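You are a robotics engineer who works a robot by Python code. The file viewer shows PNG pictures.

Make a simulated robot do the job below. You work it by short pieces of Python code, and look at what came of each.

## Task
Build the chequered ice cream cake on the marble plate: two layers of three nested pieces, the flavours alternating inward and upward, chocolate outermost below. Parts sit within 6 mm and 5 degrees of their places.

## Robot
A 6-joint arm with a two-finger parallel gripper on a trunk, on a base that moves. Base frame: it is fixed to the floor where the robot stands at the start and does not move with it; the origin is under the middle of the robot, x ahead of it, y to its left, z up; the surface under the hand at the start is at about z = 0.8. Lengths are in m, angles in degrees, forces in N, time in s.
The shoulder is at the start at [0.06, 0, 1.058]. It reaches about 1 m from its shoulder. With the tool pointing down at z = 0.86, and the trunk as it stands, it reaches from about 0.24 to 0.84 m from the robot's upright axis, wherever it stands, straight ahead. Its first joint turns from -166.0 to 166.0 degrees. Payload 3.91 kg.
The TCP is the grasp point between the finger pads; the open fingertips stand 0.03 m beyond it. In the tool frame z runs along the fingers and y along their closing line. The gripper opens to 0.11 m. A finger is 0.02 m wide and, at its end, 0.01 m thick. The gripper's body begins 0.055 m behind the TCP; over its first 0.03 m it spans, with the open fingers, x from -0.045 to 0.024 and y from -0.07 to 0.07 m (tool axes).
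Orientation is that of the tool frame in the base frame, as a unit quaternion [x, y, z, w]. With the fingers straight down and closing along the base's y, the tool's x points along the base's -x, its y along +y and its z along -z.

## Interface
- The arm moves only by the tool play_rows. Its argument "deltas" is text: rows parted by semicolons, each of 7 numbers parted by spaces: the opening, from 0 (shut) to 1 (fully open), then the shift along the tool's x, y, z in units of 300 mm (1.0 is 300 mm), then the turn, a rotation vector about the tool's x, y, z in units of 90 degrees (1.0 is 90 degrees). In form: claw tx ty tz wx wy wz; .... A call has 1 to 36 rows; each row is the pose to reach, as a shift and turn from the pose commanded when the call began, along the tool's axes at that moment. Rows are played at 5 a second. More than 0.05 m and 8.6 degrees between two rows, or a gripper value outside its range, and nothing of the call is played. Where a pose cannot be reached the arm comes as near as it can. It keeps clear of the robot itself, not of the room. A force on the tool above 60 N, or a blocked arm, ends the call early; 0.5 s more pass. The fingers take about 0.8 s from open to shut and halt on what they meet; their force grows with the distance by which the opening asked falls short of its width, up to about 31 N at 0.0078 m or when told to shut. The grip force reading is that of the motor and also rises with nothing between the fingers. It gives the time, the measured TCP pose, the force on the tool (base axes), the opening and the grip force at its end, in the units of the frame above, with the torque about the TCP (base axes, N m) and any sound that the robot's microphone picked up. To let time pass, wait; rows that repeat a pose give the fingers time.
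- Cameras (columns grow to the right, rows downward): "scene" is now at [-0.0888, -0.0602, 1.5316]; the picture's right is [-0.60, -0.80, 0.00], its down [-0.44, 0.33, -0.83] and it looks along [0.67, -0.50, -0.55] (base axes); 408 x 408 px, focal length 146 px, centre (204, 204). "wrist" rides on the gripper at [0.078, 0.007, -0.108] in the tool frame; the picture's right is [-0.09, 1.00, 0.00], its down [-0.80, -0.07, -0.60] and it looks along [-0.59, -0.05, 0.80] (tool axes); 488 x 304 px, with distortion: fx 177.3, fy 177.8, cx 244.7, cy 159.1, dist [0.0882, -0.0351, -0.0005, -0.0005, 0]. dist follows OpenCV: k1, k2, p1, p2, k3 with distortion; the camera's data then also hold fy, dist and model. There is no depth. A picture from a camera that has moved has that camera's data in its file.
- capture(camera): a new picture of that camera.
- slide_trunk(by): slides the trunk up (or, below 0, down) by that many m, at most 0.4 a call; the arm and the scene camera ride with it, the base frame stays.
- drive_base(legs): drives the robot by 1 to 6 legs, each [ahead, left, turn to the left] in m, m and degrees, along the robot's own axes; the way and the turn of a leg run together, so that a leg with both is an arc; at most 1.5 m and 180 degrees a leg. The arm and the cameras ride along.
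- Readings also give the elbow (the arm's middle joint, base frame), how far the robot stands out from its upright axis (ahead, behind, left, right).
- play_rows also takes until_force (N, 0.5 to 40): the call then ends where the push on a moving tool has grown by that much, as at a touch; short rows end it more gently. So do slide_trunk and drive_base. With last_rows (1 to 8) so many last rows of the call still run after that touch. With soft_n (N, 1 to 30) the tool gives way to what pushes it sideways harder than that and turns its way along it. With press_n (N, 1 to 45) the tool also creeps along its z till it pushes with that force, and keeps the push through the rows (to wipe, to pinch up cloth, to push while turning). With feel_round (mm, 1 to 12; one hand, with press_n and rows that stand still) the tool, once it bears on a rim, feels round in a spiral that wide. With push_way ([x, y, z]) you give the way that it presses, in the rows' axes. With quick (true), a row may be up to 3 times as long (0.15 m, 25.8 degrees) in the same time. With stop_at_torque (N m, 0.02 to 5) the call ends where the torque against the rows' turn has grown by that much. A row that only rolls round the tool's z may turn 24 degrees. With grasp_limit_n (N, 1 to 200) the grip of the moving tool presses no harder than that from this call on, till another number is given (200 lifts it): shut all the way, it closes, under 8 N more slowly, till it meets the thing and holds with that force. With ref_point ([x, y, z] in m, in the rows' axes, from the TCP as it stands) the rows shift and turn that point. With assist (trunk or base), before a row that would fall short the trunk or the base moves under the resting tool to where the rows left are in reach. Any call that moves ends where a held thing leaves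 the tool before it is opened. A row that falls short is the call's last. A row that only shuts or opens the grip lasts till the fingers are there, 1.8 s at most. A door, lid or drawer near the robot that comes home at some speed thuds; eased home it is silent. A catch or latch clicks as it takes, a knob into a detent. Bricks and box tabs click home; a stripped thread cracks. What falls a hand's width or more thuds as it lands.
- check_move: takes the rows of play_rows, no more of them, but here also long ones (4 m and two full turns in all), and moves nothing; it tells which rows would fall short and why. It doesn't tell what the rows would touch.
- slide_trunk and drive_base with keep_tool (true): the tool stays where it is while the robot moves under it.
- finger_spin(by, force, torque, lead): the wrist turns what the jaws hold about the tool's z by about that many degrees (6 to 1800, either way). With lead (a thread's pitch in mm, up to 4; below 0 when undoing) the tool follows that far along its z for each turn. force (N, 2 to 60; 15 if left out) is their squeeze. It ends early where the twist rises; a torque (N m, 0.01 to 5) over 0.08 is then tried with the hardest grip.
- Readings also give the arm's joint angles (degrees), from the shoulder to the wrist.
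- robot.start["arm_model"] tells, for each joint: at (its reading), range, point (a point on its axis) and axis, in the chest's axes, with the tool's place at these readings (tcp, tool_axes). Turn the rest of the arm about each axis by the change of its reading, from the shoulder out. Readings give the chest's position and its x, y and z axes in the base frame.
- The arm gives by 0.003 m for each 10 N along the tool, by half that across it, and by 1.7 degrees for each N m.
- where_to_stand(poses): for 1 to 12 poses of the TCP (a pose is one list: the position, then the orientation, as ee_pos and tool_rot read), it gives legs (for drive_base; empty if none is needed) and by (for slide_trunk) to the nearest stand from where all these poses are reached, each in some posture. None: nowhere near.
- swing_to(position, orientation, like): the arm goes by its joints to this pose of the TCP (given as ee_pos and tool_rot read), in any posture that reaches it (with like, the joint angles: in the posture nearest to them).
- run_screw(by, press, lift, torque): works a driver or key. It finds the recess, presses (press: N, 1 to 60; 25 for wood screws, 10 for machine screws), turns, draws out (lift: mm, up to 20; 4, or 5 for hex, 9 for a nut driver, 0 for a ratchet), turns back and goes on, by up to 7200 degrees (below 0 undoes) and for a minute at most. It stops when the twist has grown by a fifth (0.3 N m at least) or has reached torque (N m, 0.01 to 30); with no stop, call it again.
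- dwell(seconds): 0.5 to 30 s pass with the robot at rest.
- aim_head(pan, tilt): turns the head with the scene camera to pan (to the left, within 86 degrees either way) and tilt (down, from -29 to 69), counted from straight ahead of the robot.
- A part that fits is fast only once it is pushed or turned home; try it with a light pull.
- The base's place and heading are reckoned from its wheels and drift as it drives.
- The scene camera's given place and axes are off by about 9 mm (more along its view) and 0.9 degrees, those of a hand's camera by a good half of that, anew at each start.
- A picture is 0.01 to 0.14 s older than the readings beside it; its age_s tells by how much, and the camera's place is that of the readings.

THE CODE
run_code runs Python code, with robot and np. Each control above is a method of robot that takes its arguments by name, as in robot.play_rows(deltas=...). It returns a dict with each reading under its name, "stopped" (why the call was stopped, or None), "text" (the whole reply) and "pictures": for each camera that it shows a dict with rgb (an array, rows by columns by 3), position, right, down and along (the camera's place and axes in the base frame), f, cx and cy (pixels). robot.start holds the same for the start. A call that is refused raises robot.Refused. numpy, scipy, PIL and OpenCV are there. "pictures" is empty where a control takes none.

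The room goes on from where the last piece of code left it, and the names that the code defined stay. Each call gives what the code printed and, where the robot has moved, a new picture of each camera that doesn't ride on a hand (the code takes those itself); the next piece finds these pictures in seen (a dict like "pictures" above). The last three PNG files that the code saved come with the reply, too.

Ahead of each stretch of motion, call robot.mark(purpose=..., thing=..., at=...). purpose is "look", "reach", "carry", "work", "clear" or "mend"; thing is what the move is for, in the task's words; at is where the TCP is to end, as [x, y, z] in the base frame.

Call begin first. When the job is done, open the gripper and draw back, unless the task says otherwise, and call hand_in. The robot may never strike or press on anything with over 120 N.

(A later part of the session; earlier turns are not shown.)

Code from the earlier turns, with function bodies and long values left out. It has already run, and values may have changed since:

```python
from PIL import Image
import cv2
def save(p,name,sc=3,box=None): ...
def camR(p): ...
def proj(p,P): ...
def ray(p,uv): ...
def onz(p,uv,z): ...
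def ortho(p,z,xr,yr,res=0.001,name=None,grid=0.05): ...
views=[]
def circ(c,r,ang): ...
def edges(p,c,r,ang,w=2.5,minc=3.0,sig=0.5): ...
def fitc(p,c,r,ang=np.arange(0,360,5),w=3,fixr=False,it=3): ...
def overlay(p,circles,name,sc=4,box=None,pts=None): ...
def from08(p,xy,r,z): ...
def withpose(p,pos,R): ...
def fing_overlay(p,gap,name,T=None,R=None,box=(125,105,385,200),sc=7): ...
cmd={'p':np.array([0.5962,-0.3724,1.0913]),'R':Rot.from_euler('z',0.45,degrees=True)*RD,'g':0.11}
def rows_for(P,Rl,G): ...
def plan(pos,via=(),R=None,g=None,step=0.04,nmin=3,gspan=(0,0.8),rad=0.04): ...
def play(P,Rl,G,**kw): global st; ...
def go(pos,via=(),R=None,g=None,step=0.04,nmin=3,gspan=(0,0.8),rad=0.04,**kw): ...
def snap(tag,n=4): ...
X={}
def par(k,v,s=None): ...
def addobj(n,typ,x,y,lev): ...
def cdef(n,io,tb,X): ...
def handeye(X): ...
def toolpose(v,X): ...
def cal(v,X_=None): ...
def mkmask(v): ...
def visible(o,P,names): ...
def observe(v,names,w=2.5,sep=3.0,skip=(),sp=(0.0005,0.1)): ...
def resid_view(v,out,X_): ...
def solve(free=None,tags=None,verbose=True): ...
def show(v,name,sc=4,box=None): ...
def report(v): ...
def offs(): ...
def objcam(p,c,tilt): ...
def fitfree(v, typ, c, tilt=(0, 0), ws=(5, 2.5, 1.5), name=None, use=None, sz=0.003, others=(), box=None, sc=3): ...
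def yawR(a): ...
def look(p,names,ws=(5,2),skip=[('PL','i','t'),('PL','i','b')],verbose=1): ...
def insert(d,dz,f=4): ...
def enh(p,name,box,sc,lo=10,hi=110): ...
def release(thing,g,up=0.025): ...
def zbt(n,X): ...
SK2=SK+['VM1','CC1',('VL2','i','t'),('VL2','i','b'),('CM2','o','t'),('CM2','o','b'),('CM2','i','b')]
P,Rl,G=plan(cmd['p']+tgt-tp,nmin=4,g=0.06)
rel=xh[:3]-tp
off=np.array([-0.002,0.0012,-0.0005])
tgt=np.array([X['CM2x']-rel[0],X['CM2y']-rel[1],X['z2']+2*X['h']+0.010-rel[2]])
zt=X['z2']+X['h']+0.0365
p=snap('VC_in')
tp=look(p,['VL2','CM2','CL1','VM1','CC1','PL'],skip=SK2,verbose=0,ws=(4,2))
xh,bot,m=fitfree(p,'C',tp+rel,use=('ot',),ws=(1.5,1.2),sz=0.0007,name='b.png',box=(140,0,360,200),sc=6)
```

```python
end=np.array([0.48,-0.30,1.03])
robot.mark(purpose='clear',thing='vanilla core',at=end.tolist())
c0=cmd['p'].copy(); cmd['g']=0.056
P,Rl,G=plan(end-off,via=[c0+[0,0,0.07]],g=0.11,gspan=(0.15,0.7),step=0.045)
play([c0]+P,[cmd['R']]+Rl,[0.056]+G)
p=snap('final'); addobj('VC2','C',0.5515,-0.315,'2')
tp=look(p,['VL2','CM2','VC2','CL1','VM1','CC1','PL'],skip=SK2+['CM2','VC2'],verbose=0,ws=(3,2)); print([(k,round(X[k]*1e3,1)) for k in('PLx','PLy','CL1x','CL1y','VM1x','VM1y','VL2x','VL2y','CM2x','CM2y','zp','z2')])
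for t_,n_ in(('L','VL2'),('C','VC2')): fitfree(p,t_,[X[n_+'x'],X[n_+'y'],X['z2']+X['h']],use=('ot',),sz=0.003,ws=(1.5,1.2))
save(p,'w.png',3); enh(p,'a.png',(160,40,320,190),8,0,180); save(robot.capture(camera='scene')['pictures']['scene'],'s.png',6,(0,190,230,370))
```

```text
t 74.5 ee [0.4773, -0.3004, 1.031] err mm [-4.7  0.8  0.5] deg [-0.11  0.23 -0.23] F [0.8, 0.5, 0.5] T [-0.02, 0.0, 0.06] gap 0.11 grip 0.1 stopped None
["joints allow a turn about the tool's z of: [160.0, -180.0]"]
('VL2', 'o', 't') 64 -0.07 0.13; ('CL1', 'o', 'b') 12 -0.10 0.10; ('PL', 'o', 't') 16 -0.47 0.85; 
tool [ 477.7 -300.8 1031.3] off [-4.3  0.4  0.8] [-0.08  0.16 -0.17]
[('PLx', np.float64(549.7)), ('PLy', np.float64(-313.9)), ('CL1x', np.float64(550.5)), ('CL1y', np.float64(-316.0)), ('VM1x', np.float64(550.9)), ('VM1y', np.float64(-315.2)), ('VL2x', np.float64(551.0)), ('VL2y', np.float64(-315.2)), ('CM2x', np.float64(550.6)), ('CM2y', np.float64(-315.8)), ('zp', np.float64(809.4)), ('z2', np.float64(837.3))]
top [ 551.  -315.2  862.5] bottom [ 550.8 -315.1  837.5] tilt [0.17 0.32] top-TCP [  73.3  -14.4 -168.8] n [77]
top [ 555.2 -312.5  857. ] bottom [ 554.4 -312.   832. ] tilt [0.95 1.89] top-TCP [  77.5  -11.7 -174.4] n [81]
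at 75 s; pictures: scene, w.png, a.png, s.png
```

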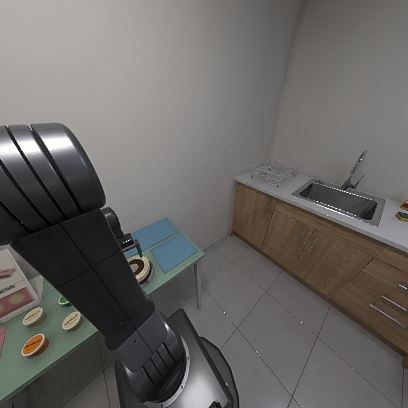

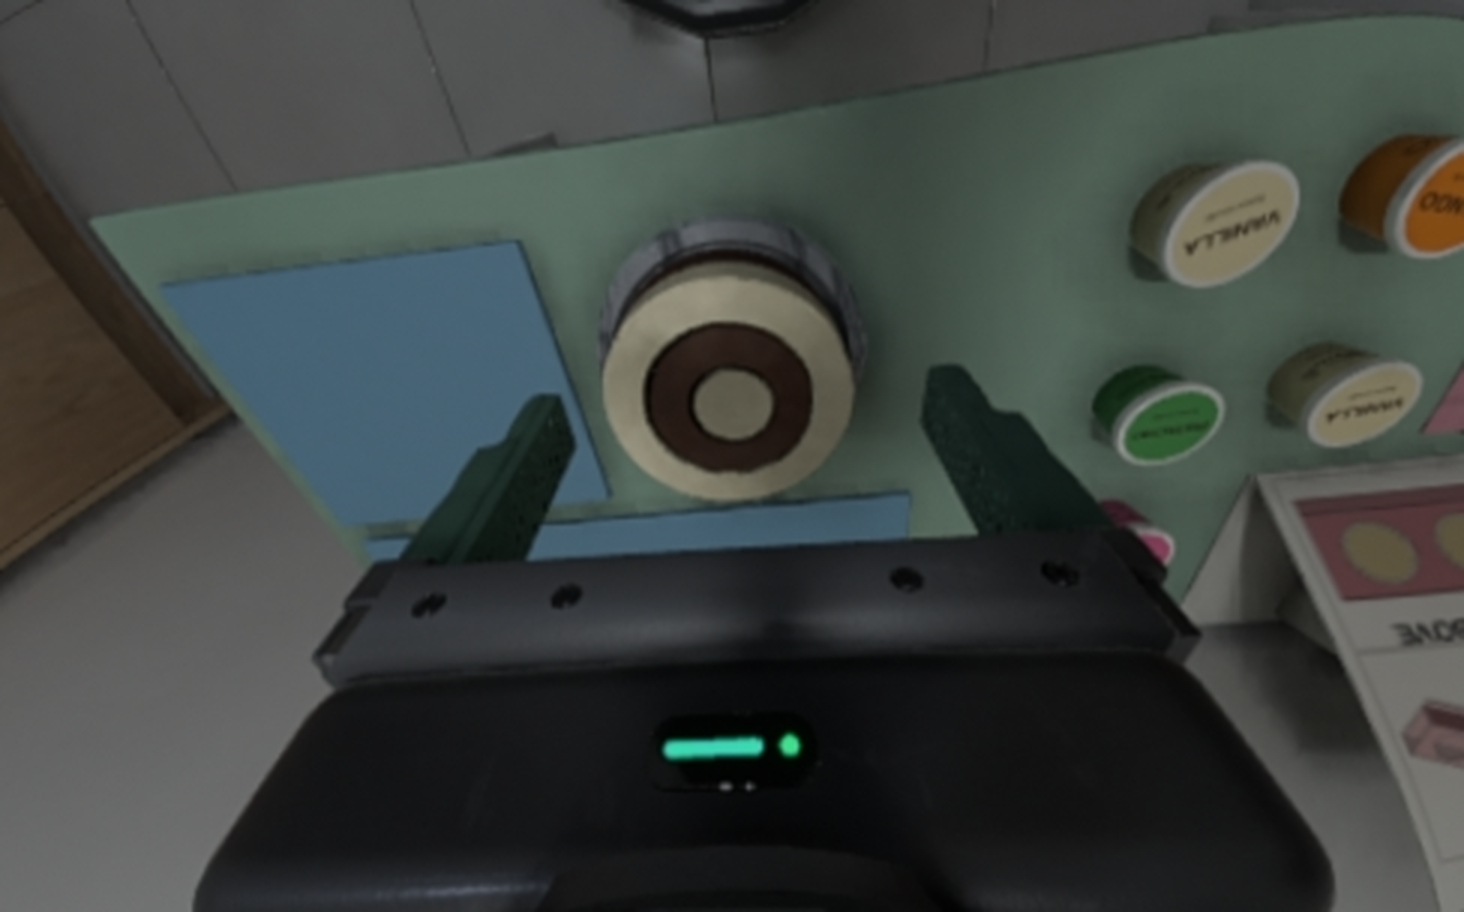

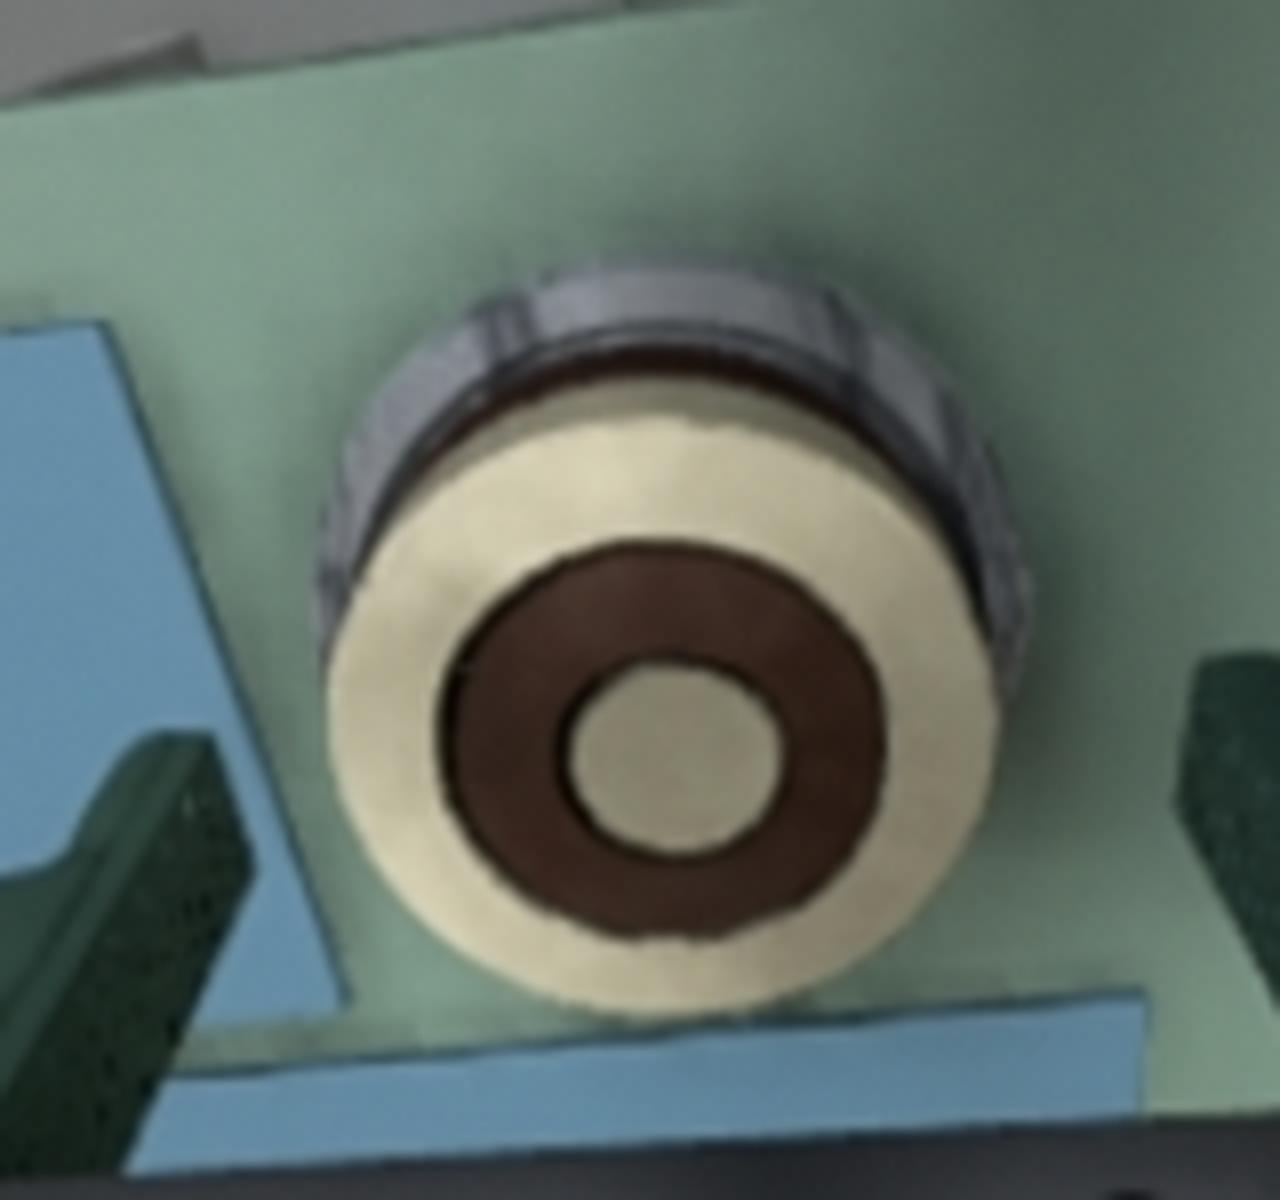

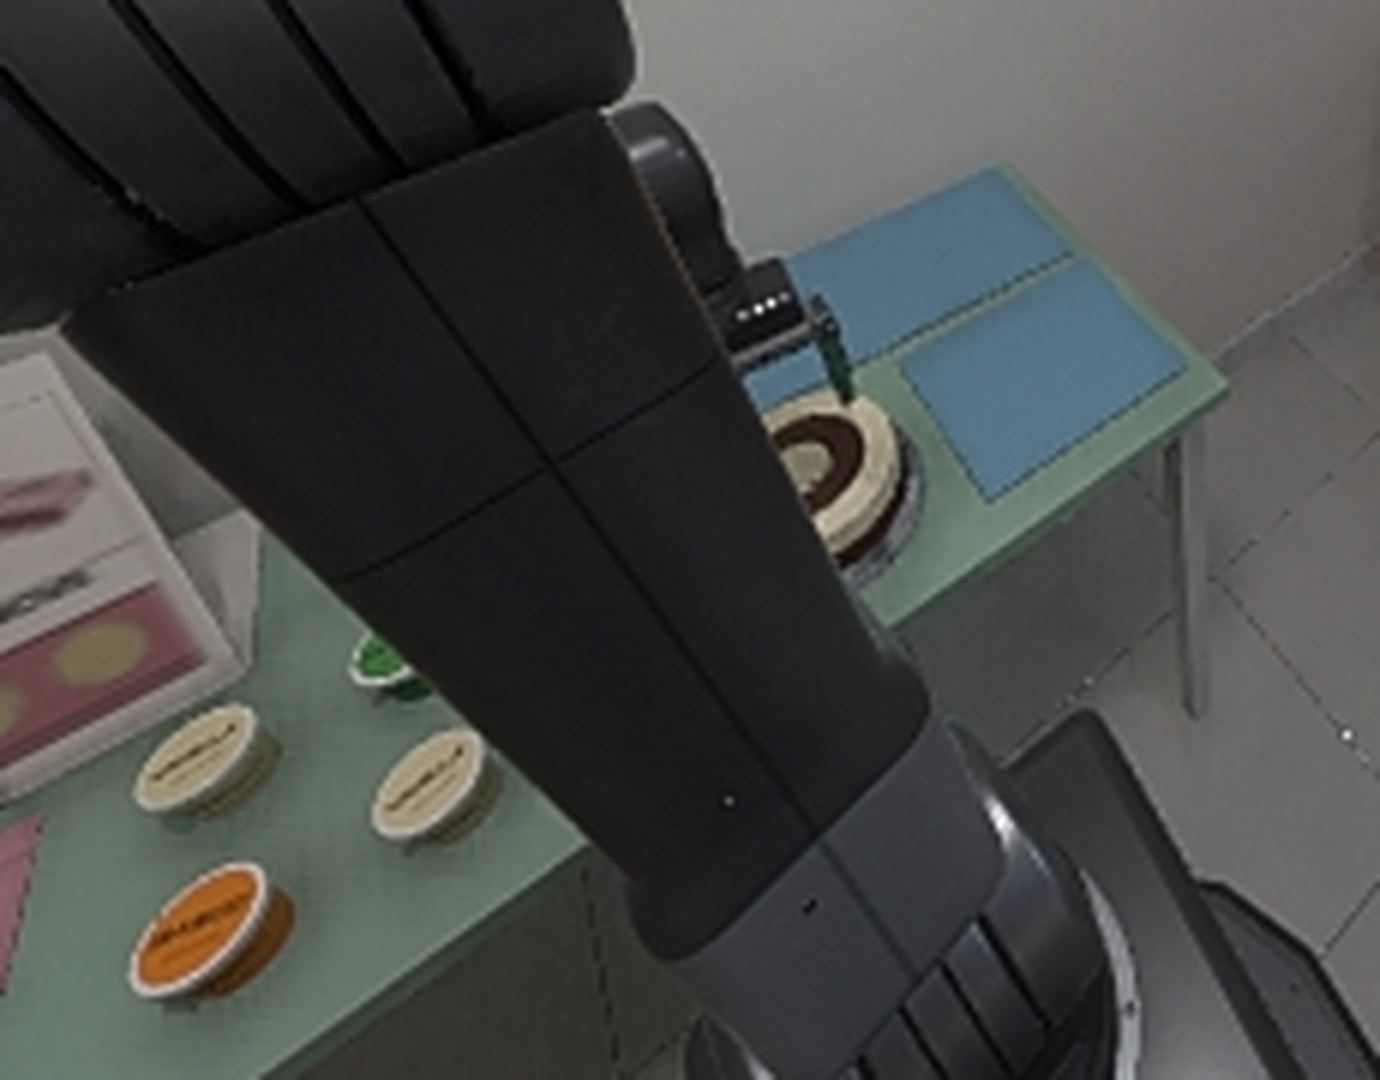

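```python
pc=cal(p); zt=X['z2']+X['h']; PLc=np.array([X['PLx'],X['PLy']])
for nm,c,r in(('top core',(0.5523,-0.3125),0.0236),('top outer ring hole',(0.551,-0.3152),0.0505),('top outer ring',(0.551,-0.3152),0.0738)):
    c,r,e,m=fitc(pc,(*c,zt),r,w=1.5); print(nm,((c[:2]-PLc)*1e3).round(1),round(r*1e3,1),len(e),round(m*1e3,2))
v=[v for v in views if v['tag']=='CC_done'][0]
a=ortho(pc,zt,(0.46,0.64),(-0.404,-0.224),0.0002,grid=0); b=ortho(cal(v),X['zp']+X['h'],(0.46,0.64),(-0.404,-0.224),0.0002,grid=0)
im=(255*(np.hstack([b,a])/255.)**0.6).astype(np.uint8).copy()
for dx in(0,a.shape[1]):
    cc=(int((-0.224-PLc[1])/0.0002)+dx,int((0.64-PLc[0])/0.0002))
    for r in(0.006,0.024,0.0489,0.0738): cv2.circle(im,cc,int(r/0.0002),(0,255,255),1)
Image.fromarray(im).save('a.png')
```

```text
top core [2.5 1.8] 23.3 72 0.19
top outer ring hole [ 1.6 -1.1] 50.9 70 0.2
top outer ring [ 1.1 -1.3] 73.9 72 0.23
at 75 s; pictures: a.png
```

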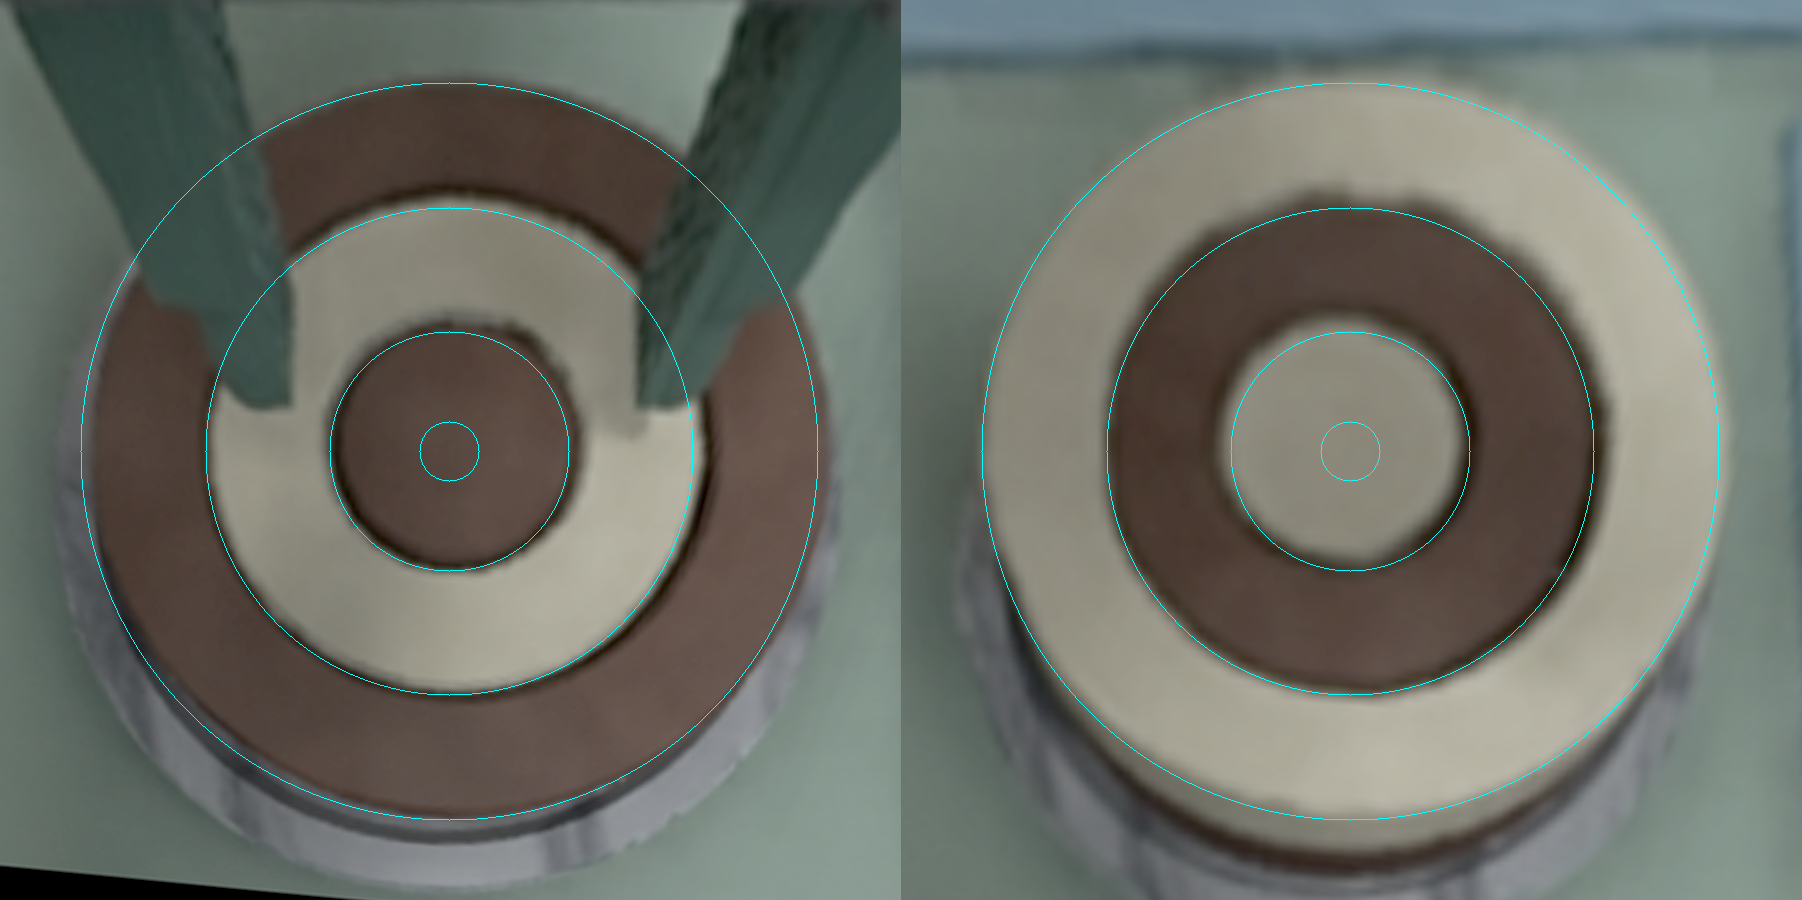

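Request:
hand_in()

```text
Handed in.
```

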